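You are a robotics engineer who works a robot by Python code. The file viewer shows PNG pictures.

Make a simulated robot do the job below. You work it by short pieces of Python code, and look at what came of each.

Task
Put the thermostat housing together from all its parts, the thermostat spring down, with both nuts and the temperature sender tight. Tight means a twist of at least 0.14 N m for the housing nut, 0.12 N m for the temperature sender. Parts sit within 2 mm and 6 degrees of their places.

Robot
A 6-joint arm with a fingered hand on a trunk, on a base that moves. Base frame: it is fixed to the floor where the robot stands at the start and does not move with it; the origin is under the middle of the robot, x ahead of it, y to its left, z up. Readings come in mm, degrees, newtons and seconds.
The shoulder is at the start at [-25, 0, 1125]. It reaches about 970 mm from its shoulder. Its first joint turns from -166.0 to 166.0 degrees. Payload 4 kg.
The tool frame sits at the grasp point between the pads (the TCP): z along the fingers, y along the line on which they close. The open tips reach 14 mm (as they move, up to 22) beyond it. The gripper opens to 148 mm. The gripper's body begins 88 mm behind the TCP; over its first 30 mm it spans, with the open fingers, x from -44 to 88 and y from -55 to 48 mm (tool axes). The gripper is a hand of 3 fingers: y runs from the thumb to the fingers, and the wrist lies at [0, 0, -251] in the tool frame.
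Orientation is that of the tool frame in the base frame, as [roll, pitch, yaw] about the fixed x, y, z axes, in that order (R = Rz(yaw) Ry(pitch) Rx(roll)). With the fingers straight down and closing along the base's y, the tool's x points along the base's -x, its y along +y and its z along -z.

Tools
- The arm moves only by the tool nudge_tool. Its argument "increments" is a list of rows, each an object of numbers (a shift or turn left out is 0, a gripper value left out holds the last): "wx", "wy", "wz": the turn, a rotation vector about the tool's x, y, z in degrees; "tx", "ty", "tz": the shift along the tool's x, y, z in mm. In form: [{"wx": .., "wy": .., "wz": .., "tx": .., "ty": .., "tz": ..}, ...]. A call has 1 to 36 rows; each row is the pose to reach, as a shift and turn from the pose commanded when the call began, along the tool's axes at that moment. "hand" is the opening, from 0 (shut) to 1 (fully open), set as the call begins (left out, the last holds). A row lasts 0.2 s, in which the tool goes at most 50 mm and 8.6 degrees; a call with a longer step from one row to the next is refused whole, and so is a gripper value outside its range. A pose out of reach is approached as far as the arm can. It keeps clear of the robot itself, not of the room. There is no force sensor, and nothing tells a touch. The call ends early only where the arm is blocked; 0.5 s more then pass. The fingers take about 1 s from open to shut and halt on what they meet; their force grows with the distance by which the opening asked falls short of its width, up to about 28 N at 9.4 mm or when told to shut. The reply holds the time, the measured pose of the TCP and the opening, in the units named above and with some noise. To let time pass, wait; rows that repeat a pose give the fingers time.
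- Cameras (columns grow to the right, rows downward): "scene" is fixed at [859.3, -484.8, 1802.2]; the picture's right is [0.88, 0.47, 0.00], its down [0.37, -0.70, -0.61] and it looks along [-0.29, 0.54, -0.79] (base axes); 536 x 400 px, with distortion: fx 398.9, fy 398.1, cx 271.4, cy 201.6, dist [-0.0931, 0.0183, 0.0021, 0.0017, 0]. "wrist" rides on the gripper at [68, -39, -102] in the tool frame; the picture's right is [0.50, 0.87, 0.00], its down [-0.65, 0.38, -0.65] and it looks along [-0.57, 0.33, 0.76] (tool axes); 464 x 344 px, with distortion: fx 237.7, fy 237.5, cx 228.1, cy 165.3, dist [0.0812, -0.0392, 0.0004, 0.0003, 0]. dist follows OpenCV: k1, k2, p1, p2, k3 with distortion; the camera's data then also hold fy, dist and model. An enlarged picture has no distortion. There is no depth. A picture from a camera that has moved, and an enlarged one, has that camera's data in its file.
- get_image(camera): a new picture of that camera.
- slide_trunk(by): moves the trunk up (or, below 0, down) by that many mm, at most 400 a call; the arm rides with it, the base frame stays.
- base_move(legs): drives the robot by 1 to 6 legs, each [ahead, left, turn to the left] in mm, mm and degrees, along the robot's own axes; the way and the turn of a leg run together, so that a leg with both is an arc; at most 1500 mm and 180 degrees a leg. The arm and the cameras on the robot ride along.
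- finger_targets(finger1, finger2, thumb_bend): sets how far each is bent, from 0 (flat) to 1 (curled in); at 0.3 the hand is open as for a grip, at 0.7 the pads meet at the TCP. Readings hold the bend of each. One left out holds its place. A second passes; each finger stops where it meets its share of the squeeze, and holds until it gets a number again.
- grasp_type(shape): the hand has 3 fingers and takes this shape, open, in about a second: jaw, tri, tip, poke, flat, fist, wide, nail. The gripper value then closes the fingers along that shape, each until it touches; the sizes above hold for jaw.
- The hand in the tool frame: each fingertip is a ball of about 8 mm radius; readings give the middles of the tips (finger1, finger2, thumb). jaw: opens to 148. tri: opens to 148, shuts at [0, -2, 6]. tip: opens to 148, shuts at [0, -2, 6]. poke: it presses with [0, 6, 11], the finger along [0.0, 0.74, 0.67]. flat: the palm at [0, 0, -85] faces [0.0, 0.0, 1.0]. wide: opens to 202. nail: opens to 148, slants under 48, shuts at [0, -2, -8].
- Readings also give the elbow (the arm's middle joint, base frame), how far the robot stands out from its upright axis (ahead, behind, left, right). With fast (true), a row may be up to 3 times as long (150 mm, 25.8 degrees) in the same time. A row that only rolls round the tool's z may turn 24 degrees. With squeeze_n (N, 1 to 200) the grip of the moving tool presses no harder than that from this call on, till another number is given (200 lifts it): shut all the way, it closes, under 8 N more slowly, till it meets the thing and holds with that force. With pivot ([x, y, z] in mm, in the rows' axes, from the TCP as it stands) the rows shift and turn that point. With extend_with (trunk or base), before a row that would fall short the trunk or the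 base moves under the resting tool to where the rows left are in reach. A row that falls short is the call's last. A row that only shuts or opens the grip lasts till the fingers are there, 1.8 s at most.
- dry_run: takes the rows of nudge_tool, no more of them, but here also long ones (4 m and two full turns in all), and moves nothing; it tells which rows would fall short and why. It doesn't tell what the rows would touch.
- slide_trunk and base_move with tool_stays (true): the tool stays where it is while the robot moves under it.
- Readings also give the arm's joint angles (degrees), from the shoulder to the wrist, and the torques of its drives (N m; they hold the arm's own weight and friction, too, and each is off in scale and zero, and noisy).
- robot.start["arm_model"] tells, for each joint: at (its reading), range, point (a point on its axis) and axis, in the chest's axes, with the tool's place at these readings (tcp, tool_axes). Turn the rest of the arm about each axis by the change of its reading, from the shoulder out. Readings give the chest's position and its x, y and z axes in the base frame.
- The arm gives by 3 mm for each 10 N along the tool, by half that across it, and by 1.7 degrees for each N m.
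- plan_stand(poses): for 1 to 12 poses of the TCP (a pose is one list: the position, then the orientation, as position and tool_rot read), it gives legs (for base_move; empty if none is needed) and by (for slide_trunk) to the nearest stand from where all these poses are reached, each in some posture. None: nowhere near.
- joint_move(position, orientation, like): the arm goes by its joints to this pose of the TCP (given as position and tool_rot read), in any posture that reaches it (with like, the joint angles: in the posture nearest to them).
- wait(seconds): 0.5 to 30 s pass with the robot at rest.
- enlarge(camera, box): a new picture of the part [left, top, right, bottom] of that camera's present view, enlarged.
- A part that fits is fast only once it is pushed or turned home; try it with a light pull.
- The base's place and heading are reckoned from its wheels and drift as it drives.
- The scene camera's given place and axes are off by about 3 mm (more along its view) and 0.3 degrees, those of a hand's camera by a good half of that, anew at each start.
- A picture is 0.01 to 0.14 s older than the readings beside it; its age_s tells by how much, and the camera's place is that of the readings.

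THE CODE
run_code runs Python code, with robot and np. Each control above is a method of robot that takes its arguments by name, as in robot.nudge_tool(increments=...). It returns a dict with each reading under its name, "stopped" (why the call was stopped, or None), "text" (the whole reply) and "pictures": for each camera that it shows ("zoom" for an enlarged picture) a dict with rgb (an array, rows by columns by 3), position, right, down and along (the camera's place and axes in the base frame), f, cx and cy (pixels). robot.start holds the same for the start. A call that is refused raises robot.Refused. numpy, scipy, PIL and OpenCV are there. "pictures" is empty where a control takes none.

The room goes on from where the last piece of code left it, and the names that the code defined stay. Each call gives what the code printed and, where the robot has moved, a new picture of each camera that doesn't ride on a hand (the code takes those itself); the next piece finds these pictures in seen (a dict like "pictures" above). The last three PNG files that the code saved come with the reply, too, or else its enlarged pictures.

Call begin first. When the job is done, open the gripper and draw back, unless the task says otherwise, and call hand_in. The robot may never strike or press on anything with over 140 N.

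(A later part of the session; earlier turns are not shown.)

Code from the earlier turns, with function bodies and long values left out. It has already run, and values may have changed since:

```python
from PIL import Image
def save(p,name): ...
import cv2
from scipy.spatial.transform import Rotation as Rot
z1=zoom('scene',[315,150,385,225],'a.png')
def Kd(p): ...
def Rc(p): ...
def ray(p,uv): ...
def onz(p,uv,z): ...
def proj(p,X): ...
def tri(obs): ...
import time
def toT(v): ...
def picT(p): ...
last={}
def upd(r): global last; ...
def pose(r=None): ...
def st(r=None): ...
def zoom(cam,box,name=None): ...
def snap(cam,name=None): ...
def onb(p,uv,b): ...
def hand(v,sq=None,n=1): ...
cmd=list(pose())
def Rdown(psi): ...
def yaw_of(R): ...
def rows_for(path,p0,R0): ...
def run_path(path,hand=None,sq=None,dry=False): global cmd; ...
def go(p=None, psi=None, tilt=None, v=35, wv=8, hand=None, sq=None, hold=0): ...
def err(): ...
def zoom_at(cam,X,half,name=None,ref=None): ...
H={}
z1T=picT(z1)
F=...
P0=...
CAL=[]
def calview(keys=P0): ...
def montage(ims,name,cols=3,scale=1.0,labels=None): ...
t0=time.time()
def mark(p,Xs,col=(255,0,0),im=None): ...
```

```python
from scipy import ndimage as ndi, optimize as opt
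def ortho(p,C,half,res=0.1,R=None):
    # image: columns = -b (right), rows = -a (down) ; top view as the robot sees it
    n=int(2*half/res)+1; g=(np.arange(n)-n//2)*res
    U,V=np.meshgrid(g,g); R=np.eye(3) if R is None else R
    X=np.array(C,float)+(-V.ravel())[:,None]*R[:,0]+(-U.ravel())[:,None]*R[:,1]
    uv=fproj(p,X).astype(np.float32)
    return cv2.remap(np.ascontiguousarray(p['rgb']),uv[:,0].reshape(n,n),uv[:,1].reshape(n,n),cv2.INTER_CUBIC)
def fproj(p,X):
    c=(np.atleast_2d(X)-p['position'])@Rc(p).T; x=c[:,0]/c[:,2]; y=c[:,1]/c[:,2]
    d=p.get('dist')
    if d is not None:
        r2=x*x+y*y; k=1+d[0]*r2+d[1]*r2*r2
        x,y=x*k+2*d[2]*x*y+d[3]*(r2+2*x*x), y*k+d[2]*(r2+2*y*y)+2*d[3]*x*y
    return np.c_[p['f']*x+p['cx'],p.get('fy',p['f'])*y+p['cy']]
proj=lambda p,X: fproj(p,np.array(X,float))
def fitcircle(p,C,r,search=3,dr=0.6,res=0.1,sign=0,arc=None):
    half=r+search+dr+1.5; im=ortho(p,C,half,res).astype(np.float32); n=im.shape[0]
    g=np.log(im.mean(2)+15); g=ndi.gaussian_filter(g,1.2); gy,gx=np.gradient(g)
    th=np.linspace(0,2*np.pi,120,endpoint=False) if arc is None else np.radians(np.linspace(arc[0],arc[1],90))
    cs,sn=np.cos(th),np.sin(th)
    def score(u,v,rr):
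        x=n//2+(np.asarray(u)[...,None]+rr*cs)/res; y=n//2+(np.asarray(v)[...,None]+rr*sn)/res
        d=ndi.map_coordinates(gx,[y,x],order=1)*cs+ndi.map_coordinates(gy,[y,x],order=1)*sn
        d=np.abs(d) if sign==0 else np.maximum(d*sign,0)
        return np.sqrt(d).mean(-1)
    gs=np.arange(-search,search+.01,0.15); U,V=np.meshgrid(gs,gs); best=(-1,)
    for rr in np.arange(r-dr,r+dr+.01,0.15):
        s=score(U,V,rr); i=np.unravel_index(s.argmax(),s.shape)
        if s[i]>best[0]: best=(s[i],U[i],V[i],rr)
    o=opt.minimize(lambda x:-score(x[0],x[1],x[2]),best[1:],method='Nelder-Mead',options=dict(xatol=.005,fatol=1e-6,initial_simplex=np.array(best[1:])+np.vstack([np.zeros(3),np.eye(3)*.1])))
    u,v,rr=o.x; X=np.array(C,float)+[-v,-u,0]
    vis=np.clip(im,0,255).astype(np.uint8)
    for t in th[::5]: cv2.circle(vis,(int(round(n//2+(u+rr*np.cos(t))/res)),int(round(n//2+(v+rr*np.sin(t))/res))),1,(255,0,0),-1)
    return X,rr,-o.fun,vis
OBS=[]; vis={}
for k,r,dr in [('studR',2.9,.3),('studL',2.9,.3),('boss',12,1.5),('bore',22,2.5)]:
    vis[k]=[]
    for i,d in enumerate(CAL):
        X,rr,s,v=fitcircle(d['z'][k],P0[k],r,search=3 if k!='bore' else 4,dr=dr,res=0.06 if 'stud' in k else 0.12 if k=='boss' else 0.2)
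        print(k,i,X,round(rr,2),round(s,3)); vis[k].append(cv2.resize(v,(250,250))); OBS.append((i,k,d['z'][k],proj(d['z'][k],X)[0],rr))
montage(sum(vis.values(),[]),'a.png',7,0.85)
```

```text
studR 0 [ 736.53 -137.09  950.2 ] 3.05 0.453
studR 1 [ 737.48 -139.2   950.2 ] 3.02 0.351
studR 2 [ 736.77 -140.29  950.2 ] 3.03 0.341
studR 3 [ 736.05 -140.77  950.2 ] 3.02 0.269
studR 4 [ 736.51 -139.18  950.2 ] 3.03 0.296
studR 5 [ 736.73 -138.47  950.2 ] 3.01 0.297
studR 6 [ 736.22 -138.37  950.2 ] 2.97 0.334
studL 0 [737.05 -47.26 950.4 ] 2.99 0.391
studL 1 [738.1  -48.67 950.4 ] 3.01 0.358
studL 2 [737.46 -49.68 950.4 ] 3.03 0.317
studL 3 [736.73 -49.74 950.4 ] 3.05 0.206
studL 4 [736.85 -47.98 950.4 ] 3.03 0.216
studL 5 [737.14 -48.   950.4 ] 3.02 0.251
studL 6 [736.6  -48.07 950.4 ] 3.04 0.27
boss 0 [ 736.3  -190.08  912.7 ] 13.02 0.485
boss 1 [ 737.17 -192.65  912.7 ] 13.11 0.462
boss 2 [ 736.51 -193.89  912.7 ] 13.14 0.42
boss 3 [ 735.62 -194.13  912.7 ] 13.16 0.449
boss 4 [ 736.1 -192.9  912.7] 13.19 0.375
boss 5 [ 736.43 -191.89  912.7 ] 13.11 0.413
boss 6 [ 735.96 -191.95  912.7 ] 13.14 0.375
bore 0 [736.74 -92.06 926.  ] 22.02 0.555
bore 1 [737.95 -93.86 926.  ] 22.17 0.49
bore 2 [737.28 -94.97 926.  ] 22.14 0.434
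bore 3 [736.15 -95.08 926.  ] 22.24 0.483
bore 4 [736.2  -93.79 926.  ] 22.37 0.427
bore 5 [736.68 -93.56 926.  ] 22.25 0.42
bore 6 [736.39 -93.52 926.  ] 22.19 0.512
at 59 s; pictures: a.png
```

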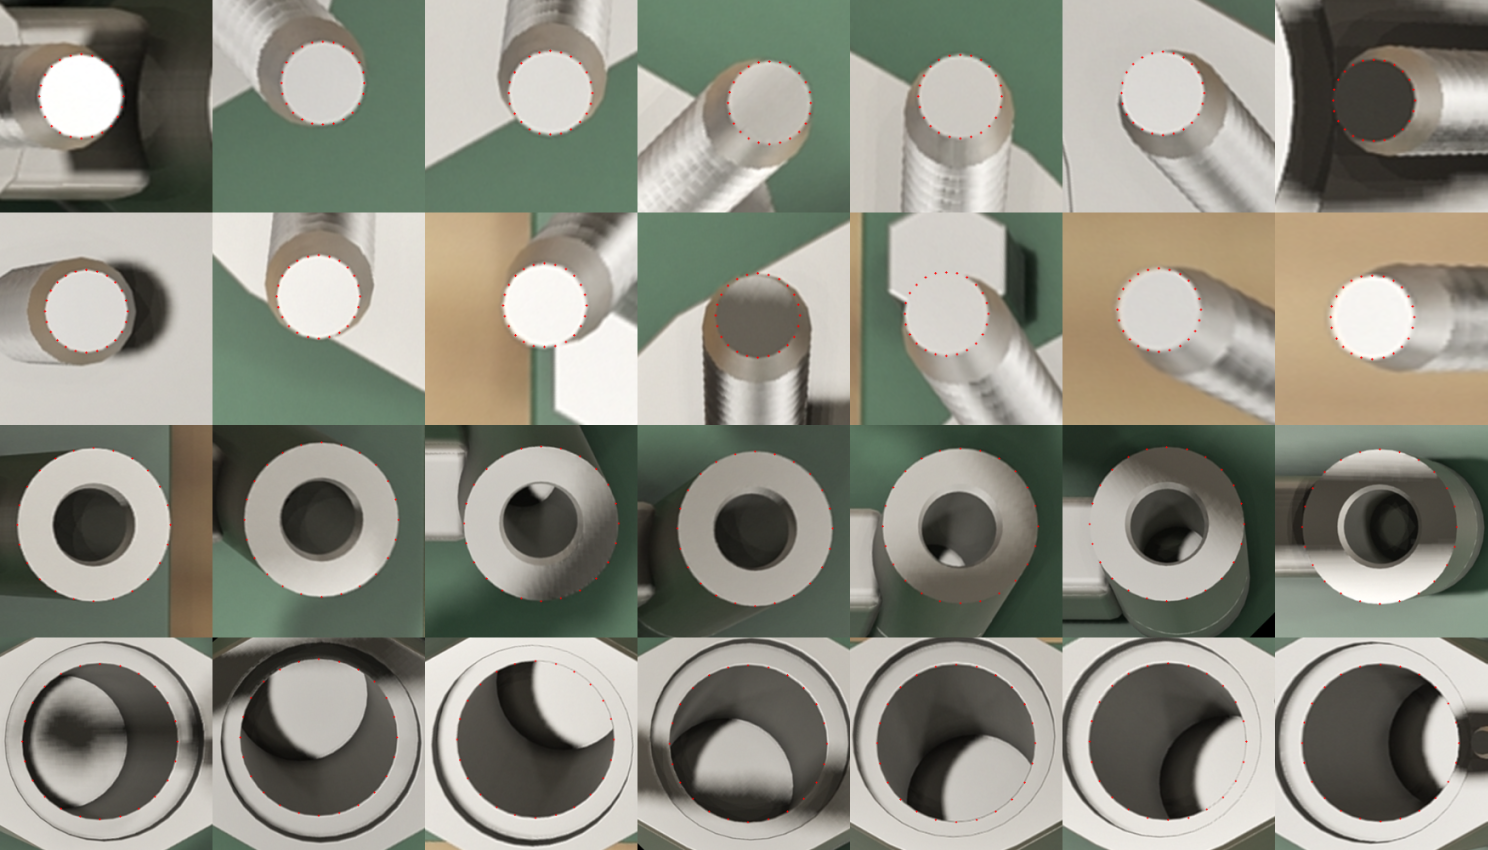

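```python
keys=['studR','studL','boss','bore']
def corr(p,Rt,he,dv=np.zeros(6),tcp=None):
    # he: camera mount error in tool axes (mm, deg); dv: per-view world error (mm, deg about tcp)
    q=dict(p); dR=Rt@Rot.from_rotvec(he[3:],degrees=True).as_matrix()@Rt.T; dW=Rot.from_rotvec(dv[3:],degrees=True).as_matrix()
    pos=p['position']+Rt@he[:3]
    if tcp is not None: pos=tcp+dW@(pos-tcp)
    q['position']=pos+dv[:3]
    for k in ('right','down','along'): q[k]=dW@dR@p[k]
    return q
def BA(sp,sr):
    nv=len(CAL)
    def f(x):
        he=x[:6]; X=x[6:18].reshape(4,3); dv=x[18:].reshape(nv,6); res=[]
        for i,k,p,uv,rr in OBS:
            q=corr(p,CAL[i]['pose'][1],he,dv[i],CAL[i]['pose'][0]); e=(proj(q,X[keys.index(k)])[0]-uv)/p['f']*200/0.07; res+=list(e)
        res+=list(he[:3]/1.7)+list(he[3:]/0.17)+list((dv[:,:3]/sp).ravel())+list((dv[:,3:]/sr).ravel())
        return np.array(res)
    x0=np.r_[np.zeros(6),np.ravel([P0[k] for k in keys]),np.zeros(6*nv)]
    o=opt.least_squares(f,x0); x=o.x
    print('he',x[:6]); print(x[6:18].reshape(4,3)); print(x[18:].reshape(nv,6)); print('rms mm',np.sqrt(np.mean(o.fun[:2*len(OBS)]**2))*0.07)
    return x
x=BA(0.001,0.0001); x=BA(0.7,0.1)
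for d in CAL:
    p,R=d['pose']; print(R.T@(d['full']['position']-p), R.T@d['full']['along'], d['full']['age_s'])
```

```text
he [ 37.66 -23.12   5.     0.42   0.3   -0.65]
[[ 737.26 -142.41  879.04]
 [ 736.48  -16.37  878.72]
 [ 737.86 -216.8   826.09]
 [ 736.78  -79.39  843.96]]
[[ 0. -0.  0. -0. -0.  0.]
 [-0. -0.  0. -0.  0. -0.]
 [ 0.  0.  0.  0. -0. -0.]
 [ 0.  0. -0.  0. -0.  0.]
 [-0.  0. -0.  0.  0. -0.]
 [-0. -0. -0. -0.  0. -0.]
 [ 0. -0. -0. -0. -0. -0.]]
rms mm 0.4998661748202495
he [-0.   -0.02  0.08 -0.03 -0.15 -0.  ]
[[ 736.49 -139.22  950.86]
 [ 736.99  -48.73  950.89]
 [ 736.21 -192.52  913.57]
 [ 736.69  -93.99  926.27]]
[[ 0.07 -0.76  1.41 -0.09 -0.01  0.01]
 [-0.62  0.08  0.35  0.03  0.01  0.03]
 [-0.31  0.83 -0.18  0.02 -0.   -0.03]
 [ 0.65  1.37 -0.53 -0.    0.    0.07]
 [ 0.54  0.05 -0.93  0.03 -0.01 -0.04]
 [-0.45 -0.75  0.1  -0.02  0.01  0.01]
 [ 0.12 -0.82 -0.22  0.    0.01 -0.05]]
rms mm 0.023545821340044532
[ 67.59 -38.4  -99.92] [-0.57  0.33  0.76] 0.026
[  67.49  -37.86 -100.27] [-0.57  0.33  0.76] 0.037
[  69.78  -38.24 -101.42] [-0.56  0.33  0.76] 0.048
[  64.36  -40.79 -100.47] [-0.56  0.33  0.76] 0.039
[  68.07  -39.37 -103.28] [-0.56  0.32  0.76] 0.049
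[  66.28  -39.64 -100.08] [-0.57  0.33  0.76] 0.042
[  67.35  -39.82 -102.35] [-0.57  0.33  0.76] 0.053
at 59 s; pictures: none, as the robot has not moved
```

```python
he=x[:6]; dv=x[18:].reshape(-1,6)
for i,psi in enumerate([60,10,-40,105,150,195,240]):
    d=CAL[i]; ph=np.radians(psi+30); c=np.array([736,-130,1015.])+40*np.array([np.cos(ph),np.sin(ph),0]); Rn=Rdown(psi)
    q=corr(d['full'],d['pose'][1],he,dv[i],d['pose'][0])
    print(psi,'vs cmd',Rn.T@(q['position']-c),' vs meas',d['pose'][1].T@(q['position']-d['pose'][0]), 'world vs cmd',q['position']-c-Rn@[68,-39,-102], 'rot',Rot.from_matrix(Rc(q)@Rn).as_rotvec(degrees=True))
for i in range(4):
    r=upd(robot.nudge_tool(increments=[{'tx':0}])); f=snap('wrist'); print(pose()[0],r['tool_rot'],f['position'],r['joint angles'],r['chest position'])
```

```text
60 vs cmd [  66.81  -40.21 -100.91]  vs meas [  67.09  -38.06 -101.13] world vs cmd [-1.64 -0.43 -1.09] rot [ 37.28  21.34 -57.24]
10 vs cmd [  66.37  -38.17 -100.58]  vs meas [  66.87  -38.05 -100.55] world vs cmd [-1.46 -1.1  -1.42] rot [ 37.11  21.6  -57.09]
-40 vs cmd [ 67.35 -38.15 -99.84]  vs meas [  69.05  -38.62 -101.16] world vs cmd [-1.05 -0.23 -2.16] rot [ 37.3  21.6 -57.3]
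105 vs cmd [  66.94  -40.69 -100.59]  vs meas [ 65.47 -39.9  -99.86] world vs cmd [-1.35 -1.46 -1.41] rot [ 37.08  21.25 -57.32]
150 vs cmd [  68.14  -40.77 -100.18]  vs meas [  67.64  -39.08 -102.25] world vs cmd [-1.01 -1.46 -1.82] rot [ 37.1   21.52 -57.27]
195 vs cmd [  68.65  -40.37 -100.65]  vs meas [  66.87  -40.25 -100.13] world vs cmd [-0.28 -1.49 -1.35] rot [ 37.04  21.31 -57.33]
240 vs cmd [  68.66  -38.41 -100.79]  vs meas [  68.03  -40.32 -102.04] world vs cmd [-0.84 -0.27 -1.21] rot [ 37.01  21.52 -57.17]
[ 734.14 -169.52 1013.8 ] [-179.9, 0.1, -89.1] [ 734.85 -247.83 1116.1 ] [-5.9, 14.4, 0.0, 107.8, -1.0, 50.0, -145.6] [308.3, -46.9, 1129.7]
[ 734.14 -169.52 1013.8 ] [-179.9, 0.1, -89.1] [ 734.85 -247.83 1116.1 ] [-5.9, 14.4, 0.0, 107.8, -1.0, 50.0, -145.6] [308.3, -46.9, 1129.7]
[ 734.14 -169.52 1013.8 ] [-179.9, 0.1, -89.1] [ 734.85 -247.83 1116.1 ] [-5.9, 14.4, 0.0, 107.8, -1.0, 50.0, -145.6] [308.3, -46.9, 1129.7]
[ 734.14 -169.52 1013.8 ] [-179.9, 0.1, -89.1] [ 734.85 -247.83 1116.1 ] [-5.9, 14.4, 0.0, 107.8, -1.0, 50.0, -145.6] [308.3, -46.9, 1129.7]
at 60 s; pictures: scene
```

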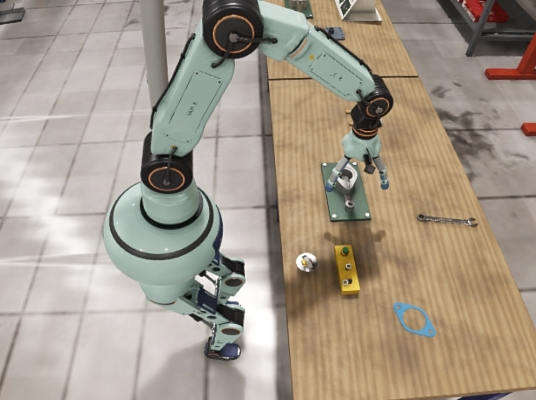

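```python
for i,psi in enumerate([60,10,-40,105,150,195,240]):
    ph=np.radians(psi+30); CAL[i]['cmd']=(np.array([736,-130,1015.])+40*np.array([np.cos(ph),np.sin(ph),0]),Rdown(psi))
Rcam0=Rot.from_matrix([Rc(d['full'])@d['cmd'][1] for d in CAL]).mean().as_matrix()
print(Rcam0)
HE=np.zeros(6)
def setcam(p,c,he=None,dv=None):
    he=HE if he is None else he
    P,R=c
    if dv is not None: P=P+dv[:3]; R=Rot.from_rotvec(dv[3:],degrees=True).as_matrix()@R
    q=dict(p); q['position']=P+R@(np.array([68,-39,-102.])+he[:3])
    M=Rcam0@Rot.from_rotvec(he[3:],degrees=True).as_matrix().T@R.T
    q['right'],q['down'],q['along']=M; q['cmd']=c
    return q
def BA2(sp,sr):
    nv=len(CAL)
    def f(x):
        he=x[:6]; X=x[6:18].reshape(4,3); dv=x[18:].reshape(nv,6); res=[]
        for i,k,p,uv,rr in OBS:
            q=setcam(p,CAL[i]['cmd'],he,dv[i]); e=(proj(q,X[keys.index(k)])[0]-uv)/p['f']*200/0.04; res+=list(e)
        res+=list(he[:3]/1.7)+list(he[3:]/0.2)+list((dv[:,:3]/sp).ravel())+list((dv[:,3:]/sr).ravel())
        res+=[(np.linalg.norm(X[0]-X[1])-90.5)/1.0]
        return np.array(res)
    x0=np.r_[np.zeros(6),np.ravel([P0[k] for k in keys]),np.zeros(6*nv)]
    o=opt.least_squares(f,x0); x=o.x
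    print('he',x[:6]); print(x[6:18].reshape(4,3), np.linalg.norm(x[6:9]-x[9:12])); print(x[18:].reshape(nv,6)); print('rms mm',np.sqrt(np.mean(o.fun[:2*len(OBS)]**2))*0.04)
    return x
x=BA2(0.3,0.05)
```

```text
[[ 0.5   0.87 -0.  ]
 [-0.65  0.38 -0.65]
 [-0.57  0.33  0.76]]
he [-0.64 -0.21  0.03 -0.   -0.1   0.01]
[[ 737.62 -138.37  952.29]
 [ 738.15  -47.96  952.3 ]
 [ 737.35 -191.68  914.94]
 [ 737.85  -93.19  927.66]] 90.41605115446926
[[ 0.48  0.47  0.57 -0.07 -0.06  0.06]
 [-0.25 -0.45  0.17  0.04  0.02  0.07]
 [-0.4   0.35 -0.27  0.    0.04 -0.07]
 [ 0.15  0.37 -0.28  0.07  0.01 -0.02]
 [ 0.03 -0.33 -0.35 -0.03 -0.   -0.02]
 [-0.09 -0.58 -0.07 -0.02  0.04 -0.05]
 [ 0.09  0.16  0.24  0.   -0.04  0.04]]
rms mm 0.027453578450807346
at 60 s; pictures: none, as the robot has not moved
```

```python
HE=x[:6].copy(); HM={k:x[6+3*i:9+3*i].copy() for i,k in enumerate(keys)}
def zoom(cam,box,name=None):
    r=robot.enlarge(camera=cam,box=[float(b) for b in box]); p=picT(r['pictures']['zoom'])
    if cam=='wrist': p=setcam(p,(cmd[0].copy(),cmd[1].copy()))
    if name: save(p,name)
    return p
def snap(cam,name=None):
    r=robot.get_image(camera=cam); p=picT(r['pictures'][cam])
    if cam=='wrist': p=setcam(p,(cmd[0].copy(),cmd[1].copy()))
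    if name: save(p,name)
    return p
WREF=dict(CAL[0]['full'])
def wz(X,half=39,name=None):
    return zoom_at('wrist',X,half,name,setcam(WREF,(cmd[0],cmd[1])))
def viewfrom(X,psi,z=1000,off=20,tilt=None):
    ph=np.radians(psi+30); c=np.array([X[0],X[1],z])+off*np.array([np.cos(ph),np.sin(ph),0])
    go(c,psi,tilt=tilt,hold=1)
TH=[];TR=[]
for psi in [220,130,40]:
    viewfrom([599,-357],psi,990,40); TH.append(wz([599,-357,905],50)); print(last['joint angles'])
for psi in [40,130,220]:
    viewfrom([700,-375],psi,985,30); TR.append([wz(X,39) for X in ([703,-330,910],[703,-377,905],[697,-412,900])])
montage(TH,'a.png',3); montage(sum(TR,[]),'b.png',3)
```

```text
[31.4, 6.1, 0.0, 127.4, 6.5, 40.3, -168.2]
[25.6, 0.1, 0.0, 135.5, 5.0, 37.7, -71.3]
[18.2, 4.7, 0.0, 128.7, 3.6, 39.5, 27.3]
at 74 s; pictures: scene, a.png, b.png
```

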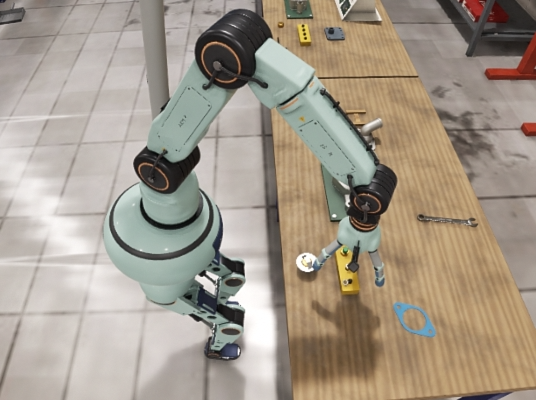

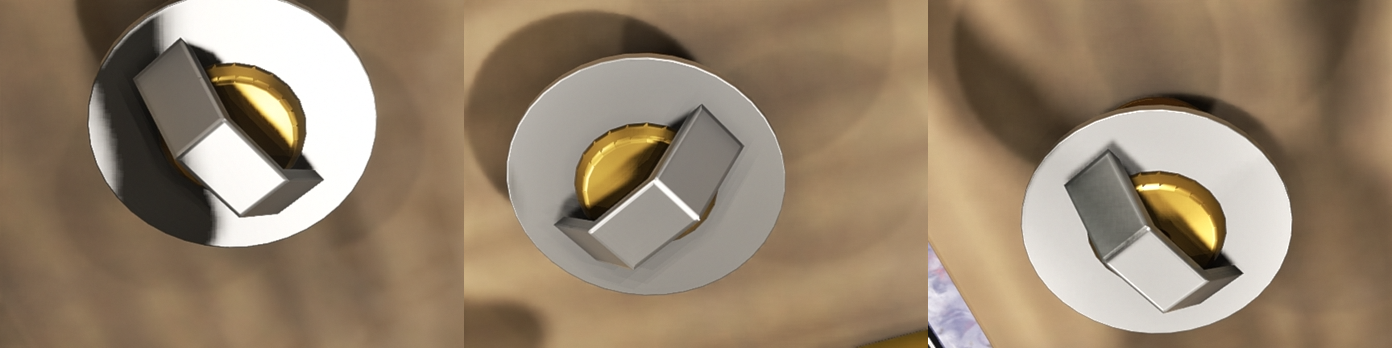

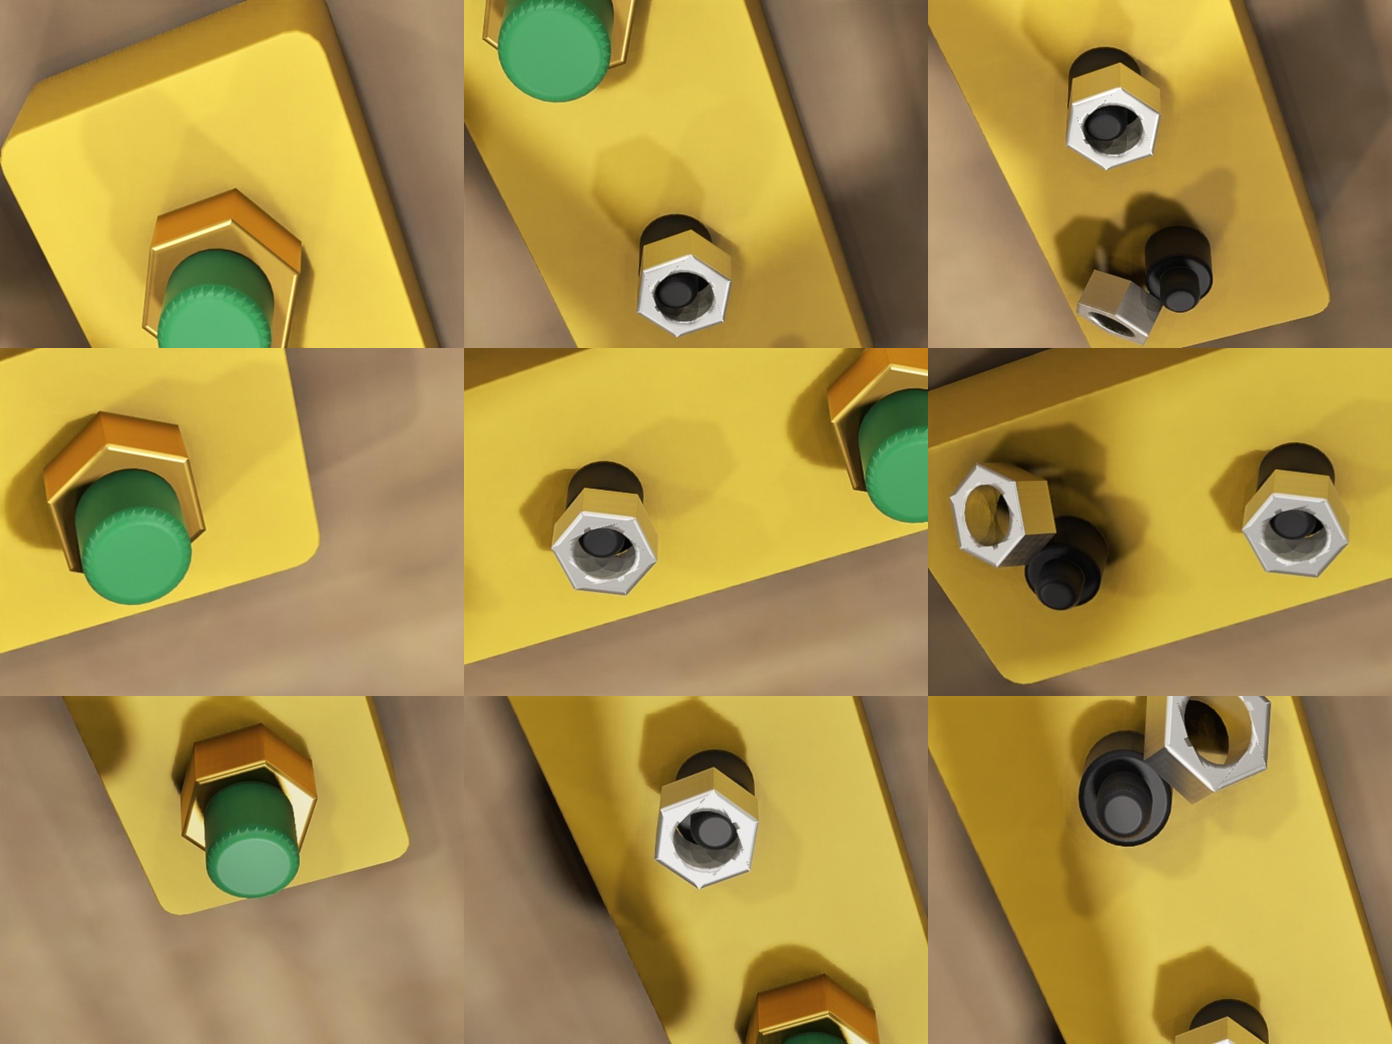

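```python
print(tri([(TR[0][2],(1181-928,298)),(TR[1][2],(1057-928,592-348)),(TR[2][2],(1122-928,815-696))]))
print(tri([(TR[0][1],(684-464,295)),(TR[1][1],(604-464,553-348)),(TR[2][1],(706-464,838-696))]))
N2=[]
for psi in [220,170,120,70,20,-30]:
    viewfrom([692,-413],psi,965,15); N2.append(wz([692,-413,905],39))
montage(N2,'a.png',3)
s=zoom('scene',[325,262,375,300],'b.png')
```

```text
(array([ 695.38, -425.24,  915.85]), [0.38, 0.84, 0.67])
(array([ 696.83, -388.24,  917.72]), [0.24, 0.61, 0.51])
at 84 s; pictures: scene, a.png, b.png
```

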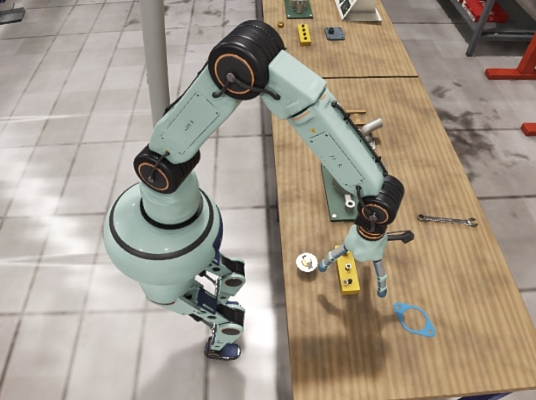

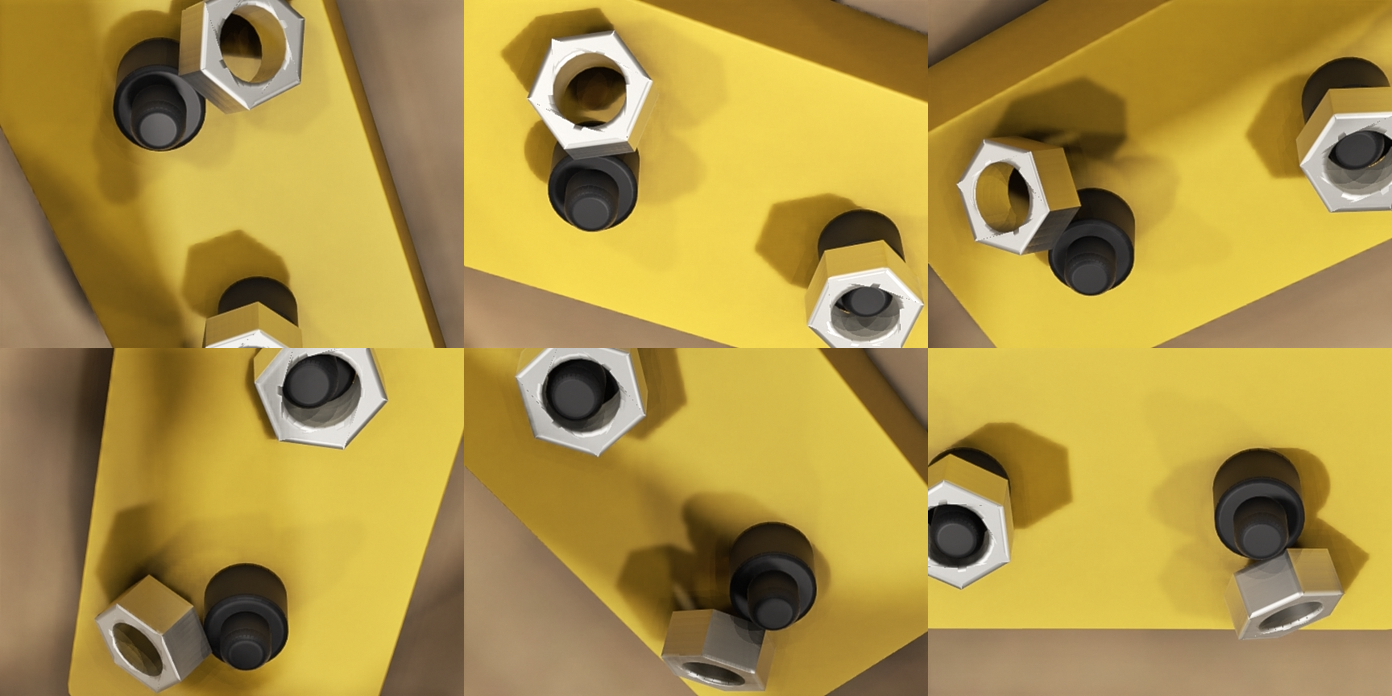

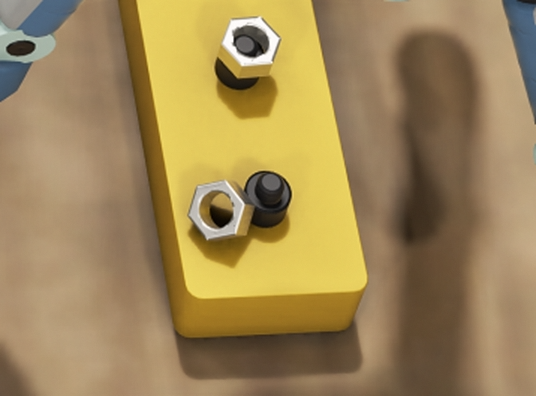

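```python
def hexpts(af,z=0): 
    t=np.radians(np.arange(6)*60); return np.c_[af/np.sqrt(3)*np.cos(t),af/np.sqrt(3)*np.sin(t),np.full(6,z)]
def Rof(x): return Rot.from_rotvec([x[3],x[4],0],degrees=True).as_matrix()@Rot.from_euler('z',x[5],degrees=True).as_matrix()
def fithex(obs,x0,af=None,level=False):
    # x: top face centre, tilt x,y, yaw, af ; obs: (pic,[top-face corner pixels])
    def f(x):
        X=x[:3]+hexpts(af or x[6])@Rof(x).T; res=[]
        for p,uvs in obs:
            q=proj(p,X)
            for uv in uvs:
                j=np.argmin(np.linalg.norm(q-uv,axis=1)); res+=list((q[j]-uv)/p['f']*np.linalg.norm(x[:3]-p['position']))
        res+=[(x[6]-x0[6])*1e-3]
        if level: res+=[x[3]*10,x[4]*10]
        return np.array(res)
    best=None
    for y in range(0,60,10):
        xx=np.array(x0,float); xx[5]=y; o=opt.least_squares(f,xx)
        if best is None or o.cost<best.cost: best=o
    return best.x,np.sqrt(np.mean(best.fun**2))
def drawhex(p,x,h,im=None,col=(255,0,0)):
    im=np.ascontiguousarray(p['rgb']).copy() if im is None else im
    for z,c in ((0,col),(-h,(0,0,255))):
        q=proj(p,x[:3]+hexpts(x[6],z)@Rof(x).T); cv2.polylines(im,[np.round(q*16).astype(np.int32)],True,c,1,cv2.LINE_AA,4)
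    return im
sub=lambda L,o:[np.array(u,float)-o for u in L]
o2=[(N2[1],sub([(553,38),(614,30),(652,85),(632,146),(568,152),(528,96)],(464,0))),
    (N2[2],sub([(984,139),(1028,149),(1046,207),(1020,253),(975,241),(957,183)],(928,0))),
    (N2[3],sub([(111,606),(156,623),(178,668),(158,692),(114,672),(96,628)],(0,348))),
    (N2[0],sub([(203,73),(250,110),(301,82),(304,20)],(0,0)))]
c0,_=tri([(p,np.mean(u,0)) for p,u in o2[:3]]); print(c0)
xn2,e=fithex(o2,[*c0,10,-30,0,13]); print(xn2,e,'axis',Rof(xn2)[:,2])
o1=[(TR[0][1],sub([(691,253),(731,280),(723,321),(677,336),(637,306),(646,266)],(464,0))),
    (TR[1][1],sub([(582,511),(637,516),(657,560),(626,594),(573,589),(552,545)],(464,348))),
    (TR[2][1],sub([(713,790),(758,819),(751,868),(699,888),(655,858),(661,810)],(464,696)))]
xn1,e=fithex(o1,[696.8,-388.2,917.7,0,0,0,13]); print(xn1,e)
montage([drawhex(p,xn1,8,drawhex(p,xn2,8)) for p in N2],'a.png',3)
```

```text
[ 681.9  -429.87  912.05]
[ 682.26 -430.33  911.2    14.47  -31.19   59.74   12.52] 0.6022639090817642 axis [-0.51 -0.24  0.83]
[ 696.87 -388.09  917.78   -1.63   -3.01   61.77   12.85] 0.3852924380026889
at 84 s; pictures: a.png
```

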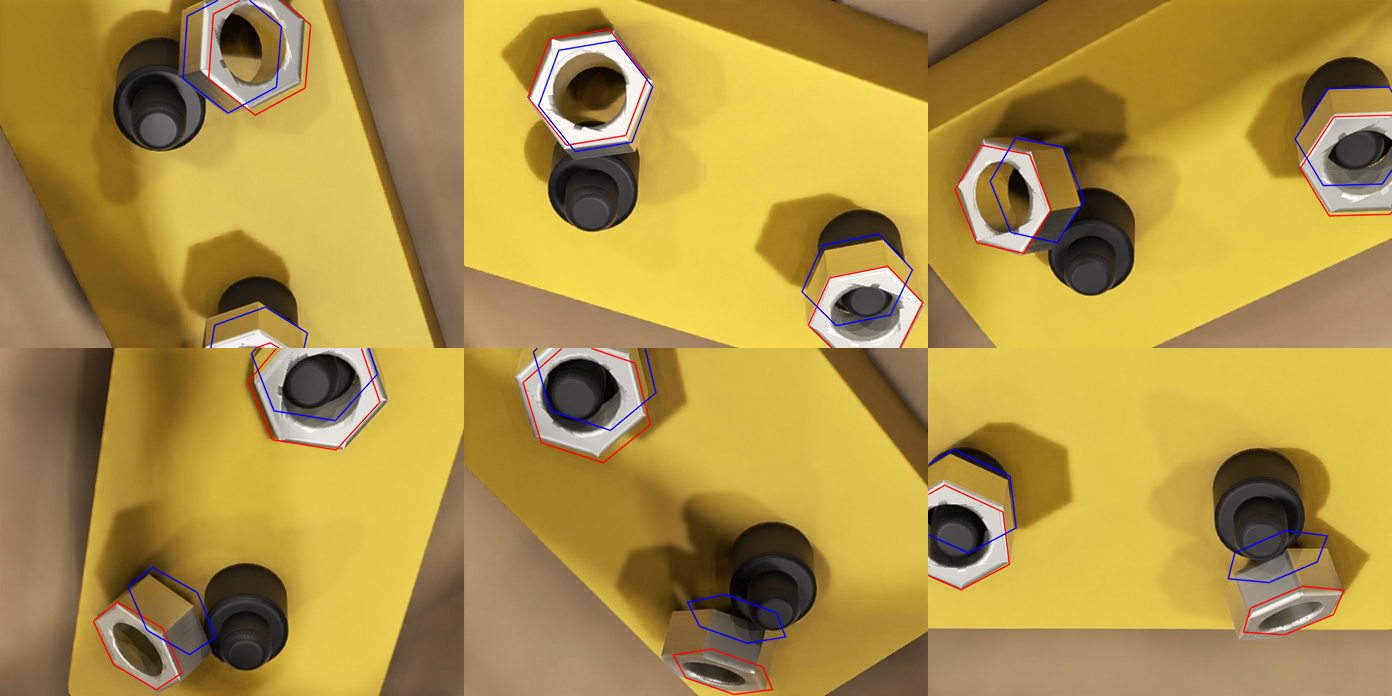

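```python
GK=[]
for psi in [30,120,200]:
    viewfrom([849,-517],psi,975,15); GK.append(wz([849,-517,878],100)); print(last['joint angles'],err())
go([750,-200,1040],150)
CV=[]
for psi in [240,150,60,-30]:
    viewfrom([843,111],psi,1030,10); CV.append(wz([843,111,905],90)); print(last['joint angles'],err())
montage(GK,'a.png',3); montage(CV,'b.png',2)
```

```text
[26.3, 46.9, 0.0, 57.5, 3.5, 68.8, 30.3] (array([-2.52, -1.34, -0.9 ]), array([-0.1 ,  0.17,  0.3 ]))
[27.6, 44.0, 0.0, 63.4, 3.8, 66.0, -61.1] (array([-1.59, -1.53, -1.  ]), array([0.04, 0.14, 0.1 ]))
[28.8, 46.7, 0.0, 58.3, 3.8, 68.7, -142.0] (array([-1.31,  0.51,  0.  ]), array([ 0.18,  0.38, -0.1 ]))
[-30.9, 41.7, 0.0, 58.7, -4.0, 73.4, -120.3] (array([-2.12,  0.32,  0.2 ]), array([-0.02,  0.36,  0.1 ]))
[-32.1, 40.6, 0.0, 61.0, -4.1, 71.7, -28.7] (array([-0.73,  1.28,  0.  ]), array([ 0.26, -0.15, -0.1 ]))
[-32.6, 43.7, 0.0, 55.2, -4.3, 74.9, 61.6] (array([-2.81,  0.06, -0.2 ]), array([-0.17,  0.1 , -0.2 ]))
[-31.1, 44.5, 0.0, 53.4, -3.7, 75.6, 149.9] (array([-1.48,  1.33, -0.2 ]), array([ 0.37,  0.25, -0.1 ]))
at 105 s; pictures: scene, a.png, b.png
```

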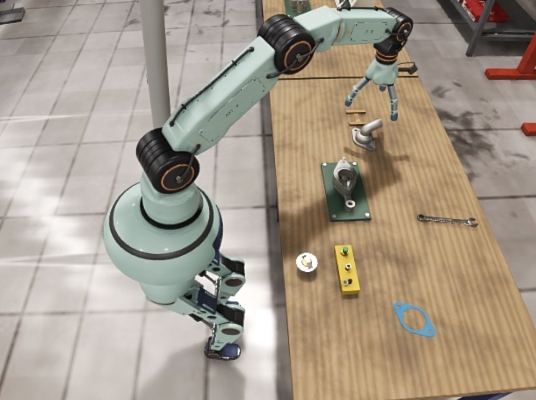

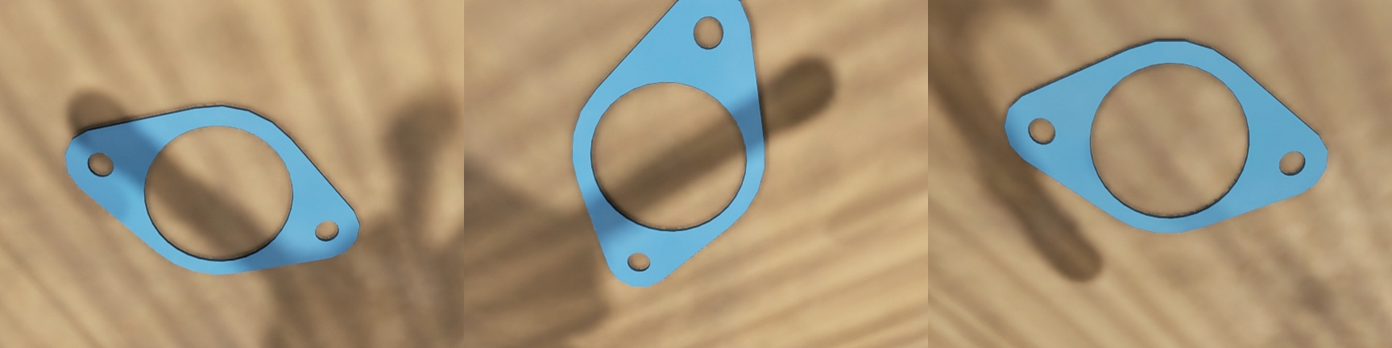

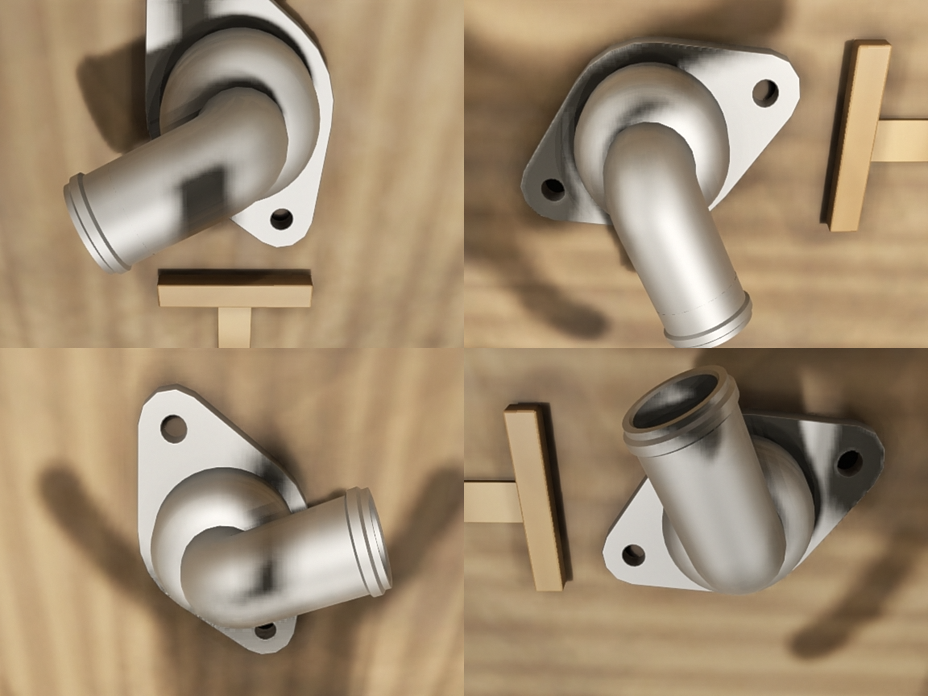

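```python
cL,e=tri([(CV[0],(281,218)),(CV[1],(301,92)),(CV[2],(174,80)),(CV[3],(169,207))]); print('cover L',cL,e)
cR,e=tri([(CV[1],(89,188)),(CV[2],(265,282)),(CV[3],(385,113))]); print('cover R',cR,e,np.linalg.norm(cL-cR))
print('spout end',tri([(CV[3],(675-464,396-348)),(CV[2],(376,541-348)),(CV[0],(88,228))]))
g1,e=tri([(GK[0],(100,164)),(GK[1],(639-464,262)),(GK[2],(1292-928,162))]); print('g1',g1,e)
g2,e=tri([(GK[0],(326,230)),(GK[1],(708-464,32)),(GK[2],(1042-928,131))]); print('g2',g2,e,np.linalg.norm(g1-g2))
def grid(im,half,res,step=10,C=None):
    im=im.copy(); n=im.shape[0]
    for k in np.arange(-int(half//step)*step,half+.1,step):
        i=int(round(n//2+k/res)); 
        if 0<=i<n:
            c=np.array([255,0,0]) if k==0 else np.array([0,255,255])
            im[i,::3]=c; im[::3,i]=c
    return im
cc=(cL+cR)/2; gc=(g1+g2)/2
montage([grid(ortho(p,cc,70,0.3),70,0.3) for p in CV]+[grid(ortho(p,gc,70,0.3),70,0.3) for p in GK[1:]],'a.png',3)
```

```text
cover L [821.49 137.14 887.31] [1.03, 1.11, 0.53, 0.51]
cover R [857.82  52.87 886.03] [0.33, 0.44, 0.34] 91.77262860858352
spout end (array([890.39, 116.97, 938.98]), [0.23, 0.95, 0.78])
g1 [ 822.21 -505.94  934.22] [30.73, 29.01, 20.64]
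g2 [ 850.52 -533.01  881.09] [28.71, 58.73, 30.52] 66.00888090468293
at 105 s; pictures: a.png
```

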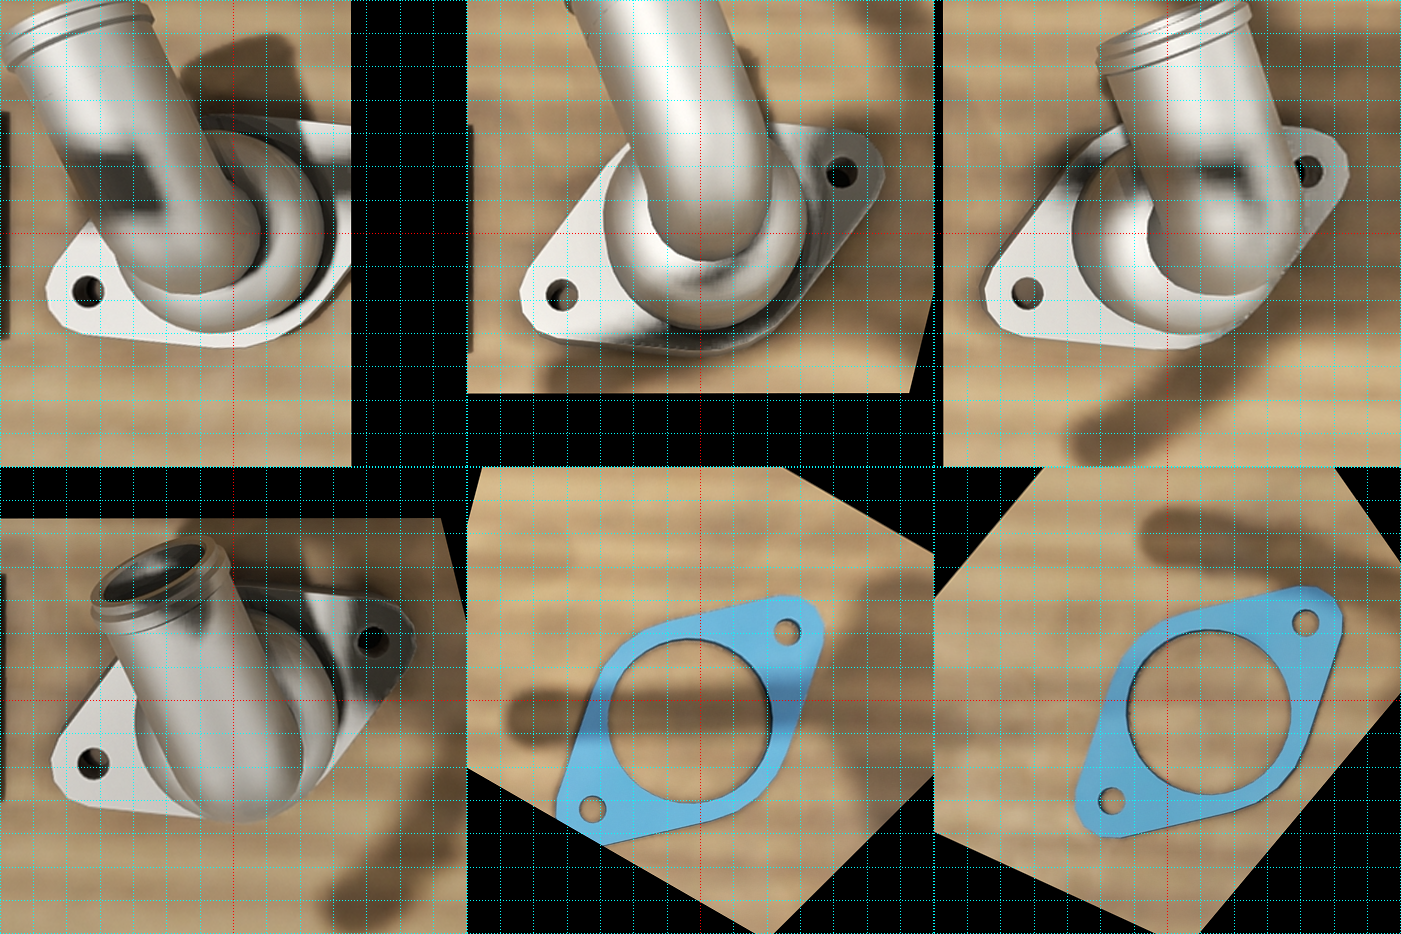

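```python
g1,e=tri([(GK[0],(326,230)),(GK[1],(175,262)),(GK[2],(114,131))]); print('g1',g1,e)
g2,e=tri([(GK[0],(100,164)),(GK[1],(244,32)),(GK[2],(364,162))]); print('g2',g2,e,np.linalg.norm(g1-g2))
gc=(g1+g2)/2
def multicircle(pics,C,r,dr=1,search=3,res=0.15,**kw):
    obs=[];rs=[];vs=[]
    for p in pics:
        X,rr,s,v=fitcircle(p,C,r,search,dr,res,**kw); obs.append((p,proj(p,X)[0])); rs.append((rr,X,p)); vs.append(cv2.resize(v,(300,300)))
    X,e=tri(obs)
    rr=[round(r_*(p['position'][2]-X[2])/(p['position'][2]-X_[2]),2) for r_,X_,p in rs]
    return X,e,rr,vs
X,e,rr,v1=multicircle(GK,gc,28,1.5,3,0.2); print('gasket hole',X,e,rr)
X,e,rr,v2=multicircle(GK,g1,4.5,0.7,2,0.1); print('gasket bolt hole',X,e,rr)
c,e=tri([(TH[0],(232,115)),(TH[1],(646-464,175)),(TH[2],(1157-928,220))]); print(c,e)
thc,e,rr,v3=multicircle(TH,c,27,2,4,0.2); print('thermo flange',thc,e,rr)
# bridge top corners
b1=tri([(TH[0],(224,120)),(TH[1],(633-464,268)),(TH[2],(1166-928,311))])
print('sender top',tri([(TR[0][1],(555-464,50)),(TR[1][0],(134,558-348)),(TR[2][0],(252,868-696))]))
montage(v1+v2+v3,'a.png',3)
montage([grid(ortho(p,thc+[0,0,dz],35,0.15),35,0.15,5) for dz in (0,15) for p in TH],'b.png',3)
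```

```text
g1 [ 870.23 -556.48  881.7 ] [0.47, 0.43, 0.14]
g2 [ 808.81 -489.4   880.71] [0.24, 0.38, 0.28] 90.95619959329488
gasket hole [ 839.64 -523.09  881.39] [0.27, 0.29, 0.06] [np.float64(28.58), np.float64(28.67), np.float64(28.71)]
gasket bolt hole [ 870.24 -556.71  881.65] [0.35, 0.28, 0.1] [np.float64(4.73), np.float64(4.71), np.float64(4.74)]
[ 595.2  -367.54  904.29] [1.13, 1.48, 0.74]
thermo flange [ 595.21 -367.05  908.54] [0.8, 1.02, 0.69] [np.float64(26.93), np.float64(27.07), np.float64(27.18)]
sender top (array([ 695.94, -343.12,  925.44]), [0.27, 1.16, 1.01])
at 105 s; pictures: a.png, b.png
```

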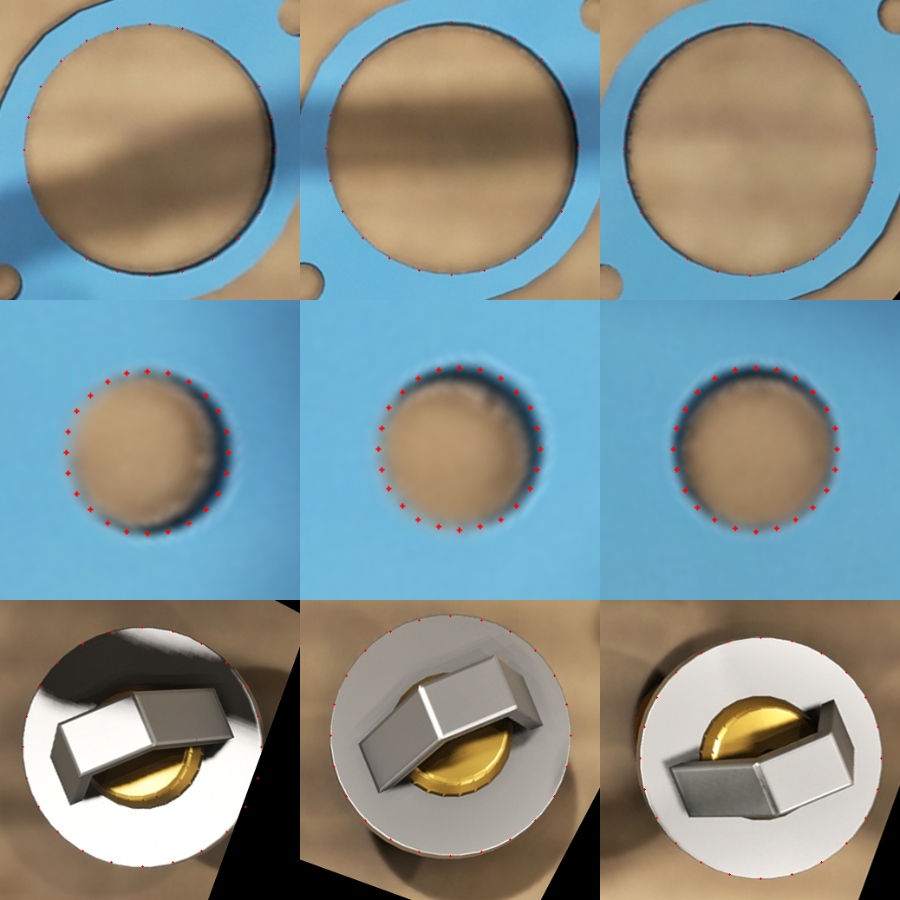

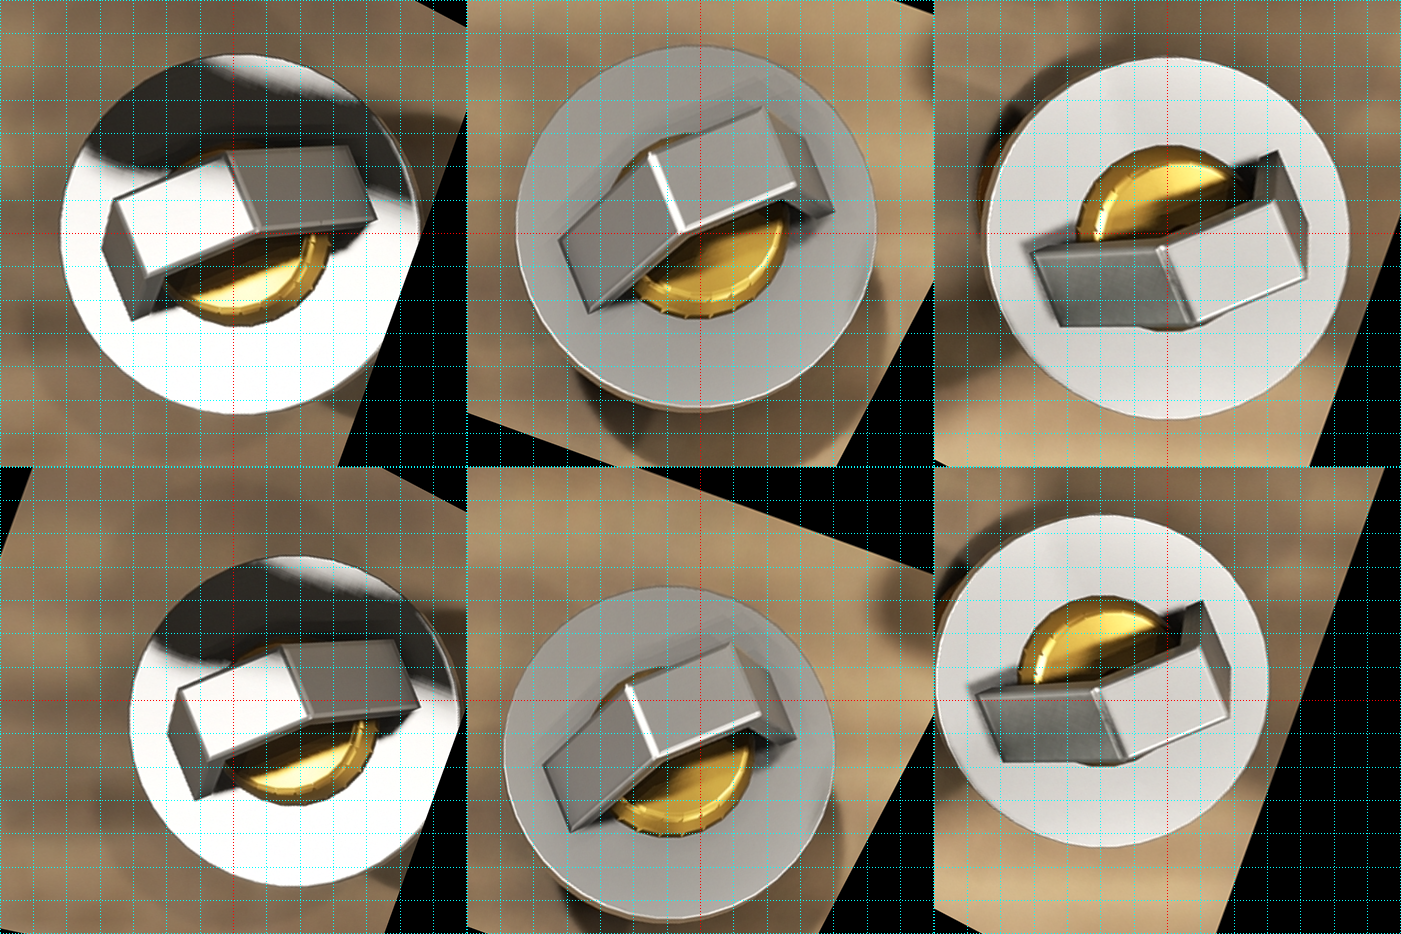

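```python
go([800,-100,1060],60); go([850,-330,1080],100)
def fingerplane(p,ang,res=0.25):
    # picture of the radial plane at tool angle ang: columns r -20..110, rows tool z -110..30
    P,R=p['cmd']; rr,zz=np.meshgrid(np.arange(-20,110,res),np.arange(-100,30,res))
    X=np.c_[rr.ravel()*np.cos(np.radians(ang)),rr.ravel()*np.sin(np.radians(ang)),zz.ravel()]@R.T+P
    uv=fproj(p,X).astype(np.float32); im=cv2.remap(np.ascontiguousarray(p['rgb']),uv[:,0].reshape(rr.shape),uv[:,1].reshape(rr.shape),cv2.INTER_CUBIC)
    for k in range(-20,110,10): im[::3,int((k+20)/res)]=(255,0,0) if k==0 else (255,255,0)
    for k in range(-100,30,10): im[int((k+100)/res),::3]=(255,0,0) if k==0 else (255,255,0)
    return im
ims=[];sc=[]
for shp,v in [('jaw',13),('tri',13),('tip',13),('jaw',60),('nail',27),('nail',13)]:
    upd(robot.grasp_type(shape=shp)); r=hand(v/148,n=3); print(shp,v,r['opening'],r['bend'],r['fingertips'])
    ims.append(fingerplane(snap('wrist'),30)); sc.append(zoom_at('scene',cmd[0]+[0,0,40],45))
montage(ims,'a.png',3); montage(sc,'b.png',3)
```

```text
jaw 13 12.1 [0.67, 0.67, 0.66] [[12.1, 7.7, 6.0], [-11.6, 7.4, 5.9], [0.9, -13.6, 6.2]]
tri 13 13.4 [0.67, 0.67, 0.66] [[12.6, 6.9, 6.3], [-12.5, 7.2, 4.9], [0.5, -14.6, 5.8]]
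tip 13 12.5 [0.67, 0.66, 0.67] [[13.1, 7.2, 5.5], [-13.5, 6.9, 7.4], [-0.1, -13.8, 6.1]]
jaw 60 58.8 [0.54, 0.54, 0.54] [[32.3, 18.8, 5.9], [-31.9, 17.7, 6.1], [0.3, -38.2, 5.6]]
nail 27 26.8 [0.69, 0.69, 0.56] [[16.4, 9.7, -10.3], [-17.8, 9.8, -8.5], [-0.1, -21.1, -9.5]]
nail 13 11.3 [0.74, 0.74, 0.6] [[8.9, 4.4, -9.9], [-8.8, 4.8, -9.5], [-0.4, -13.3, -8.2]]
at 135 s; pictures: scene, a.png, b.png
```

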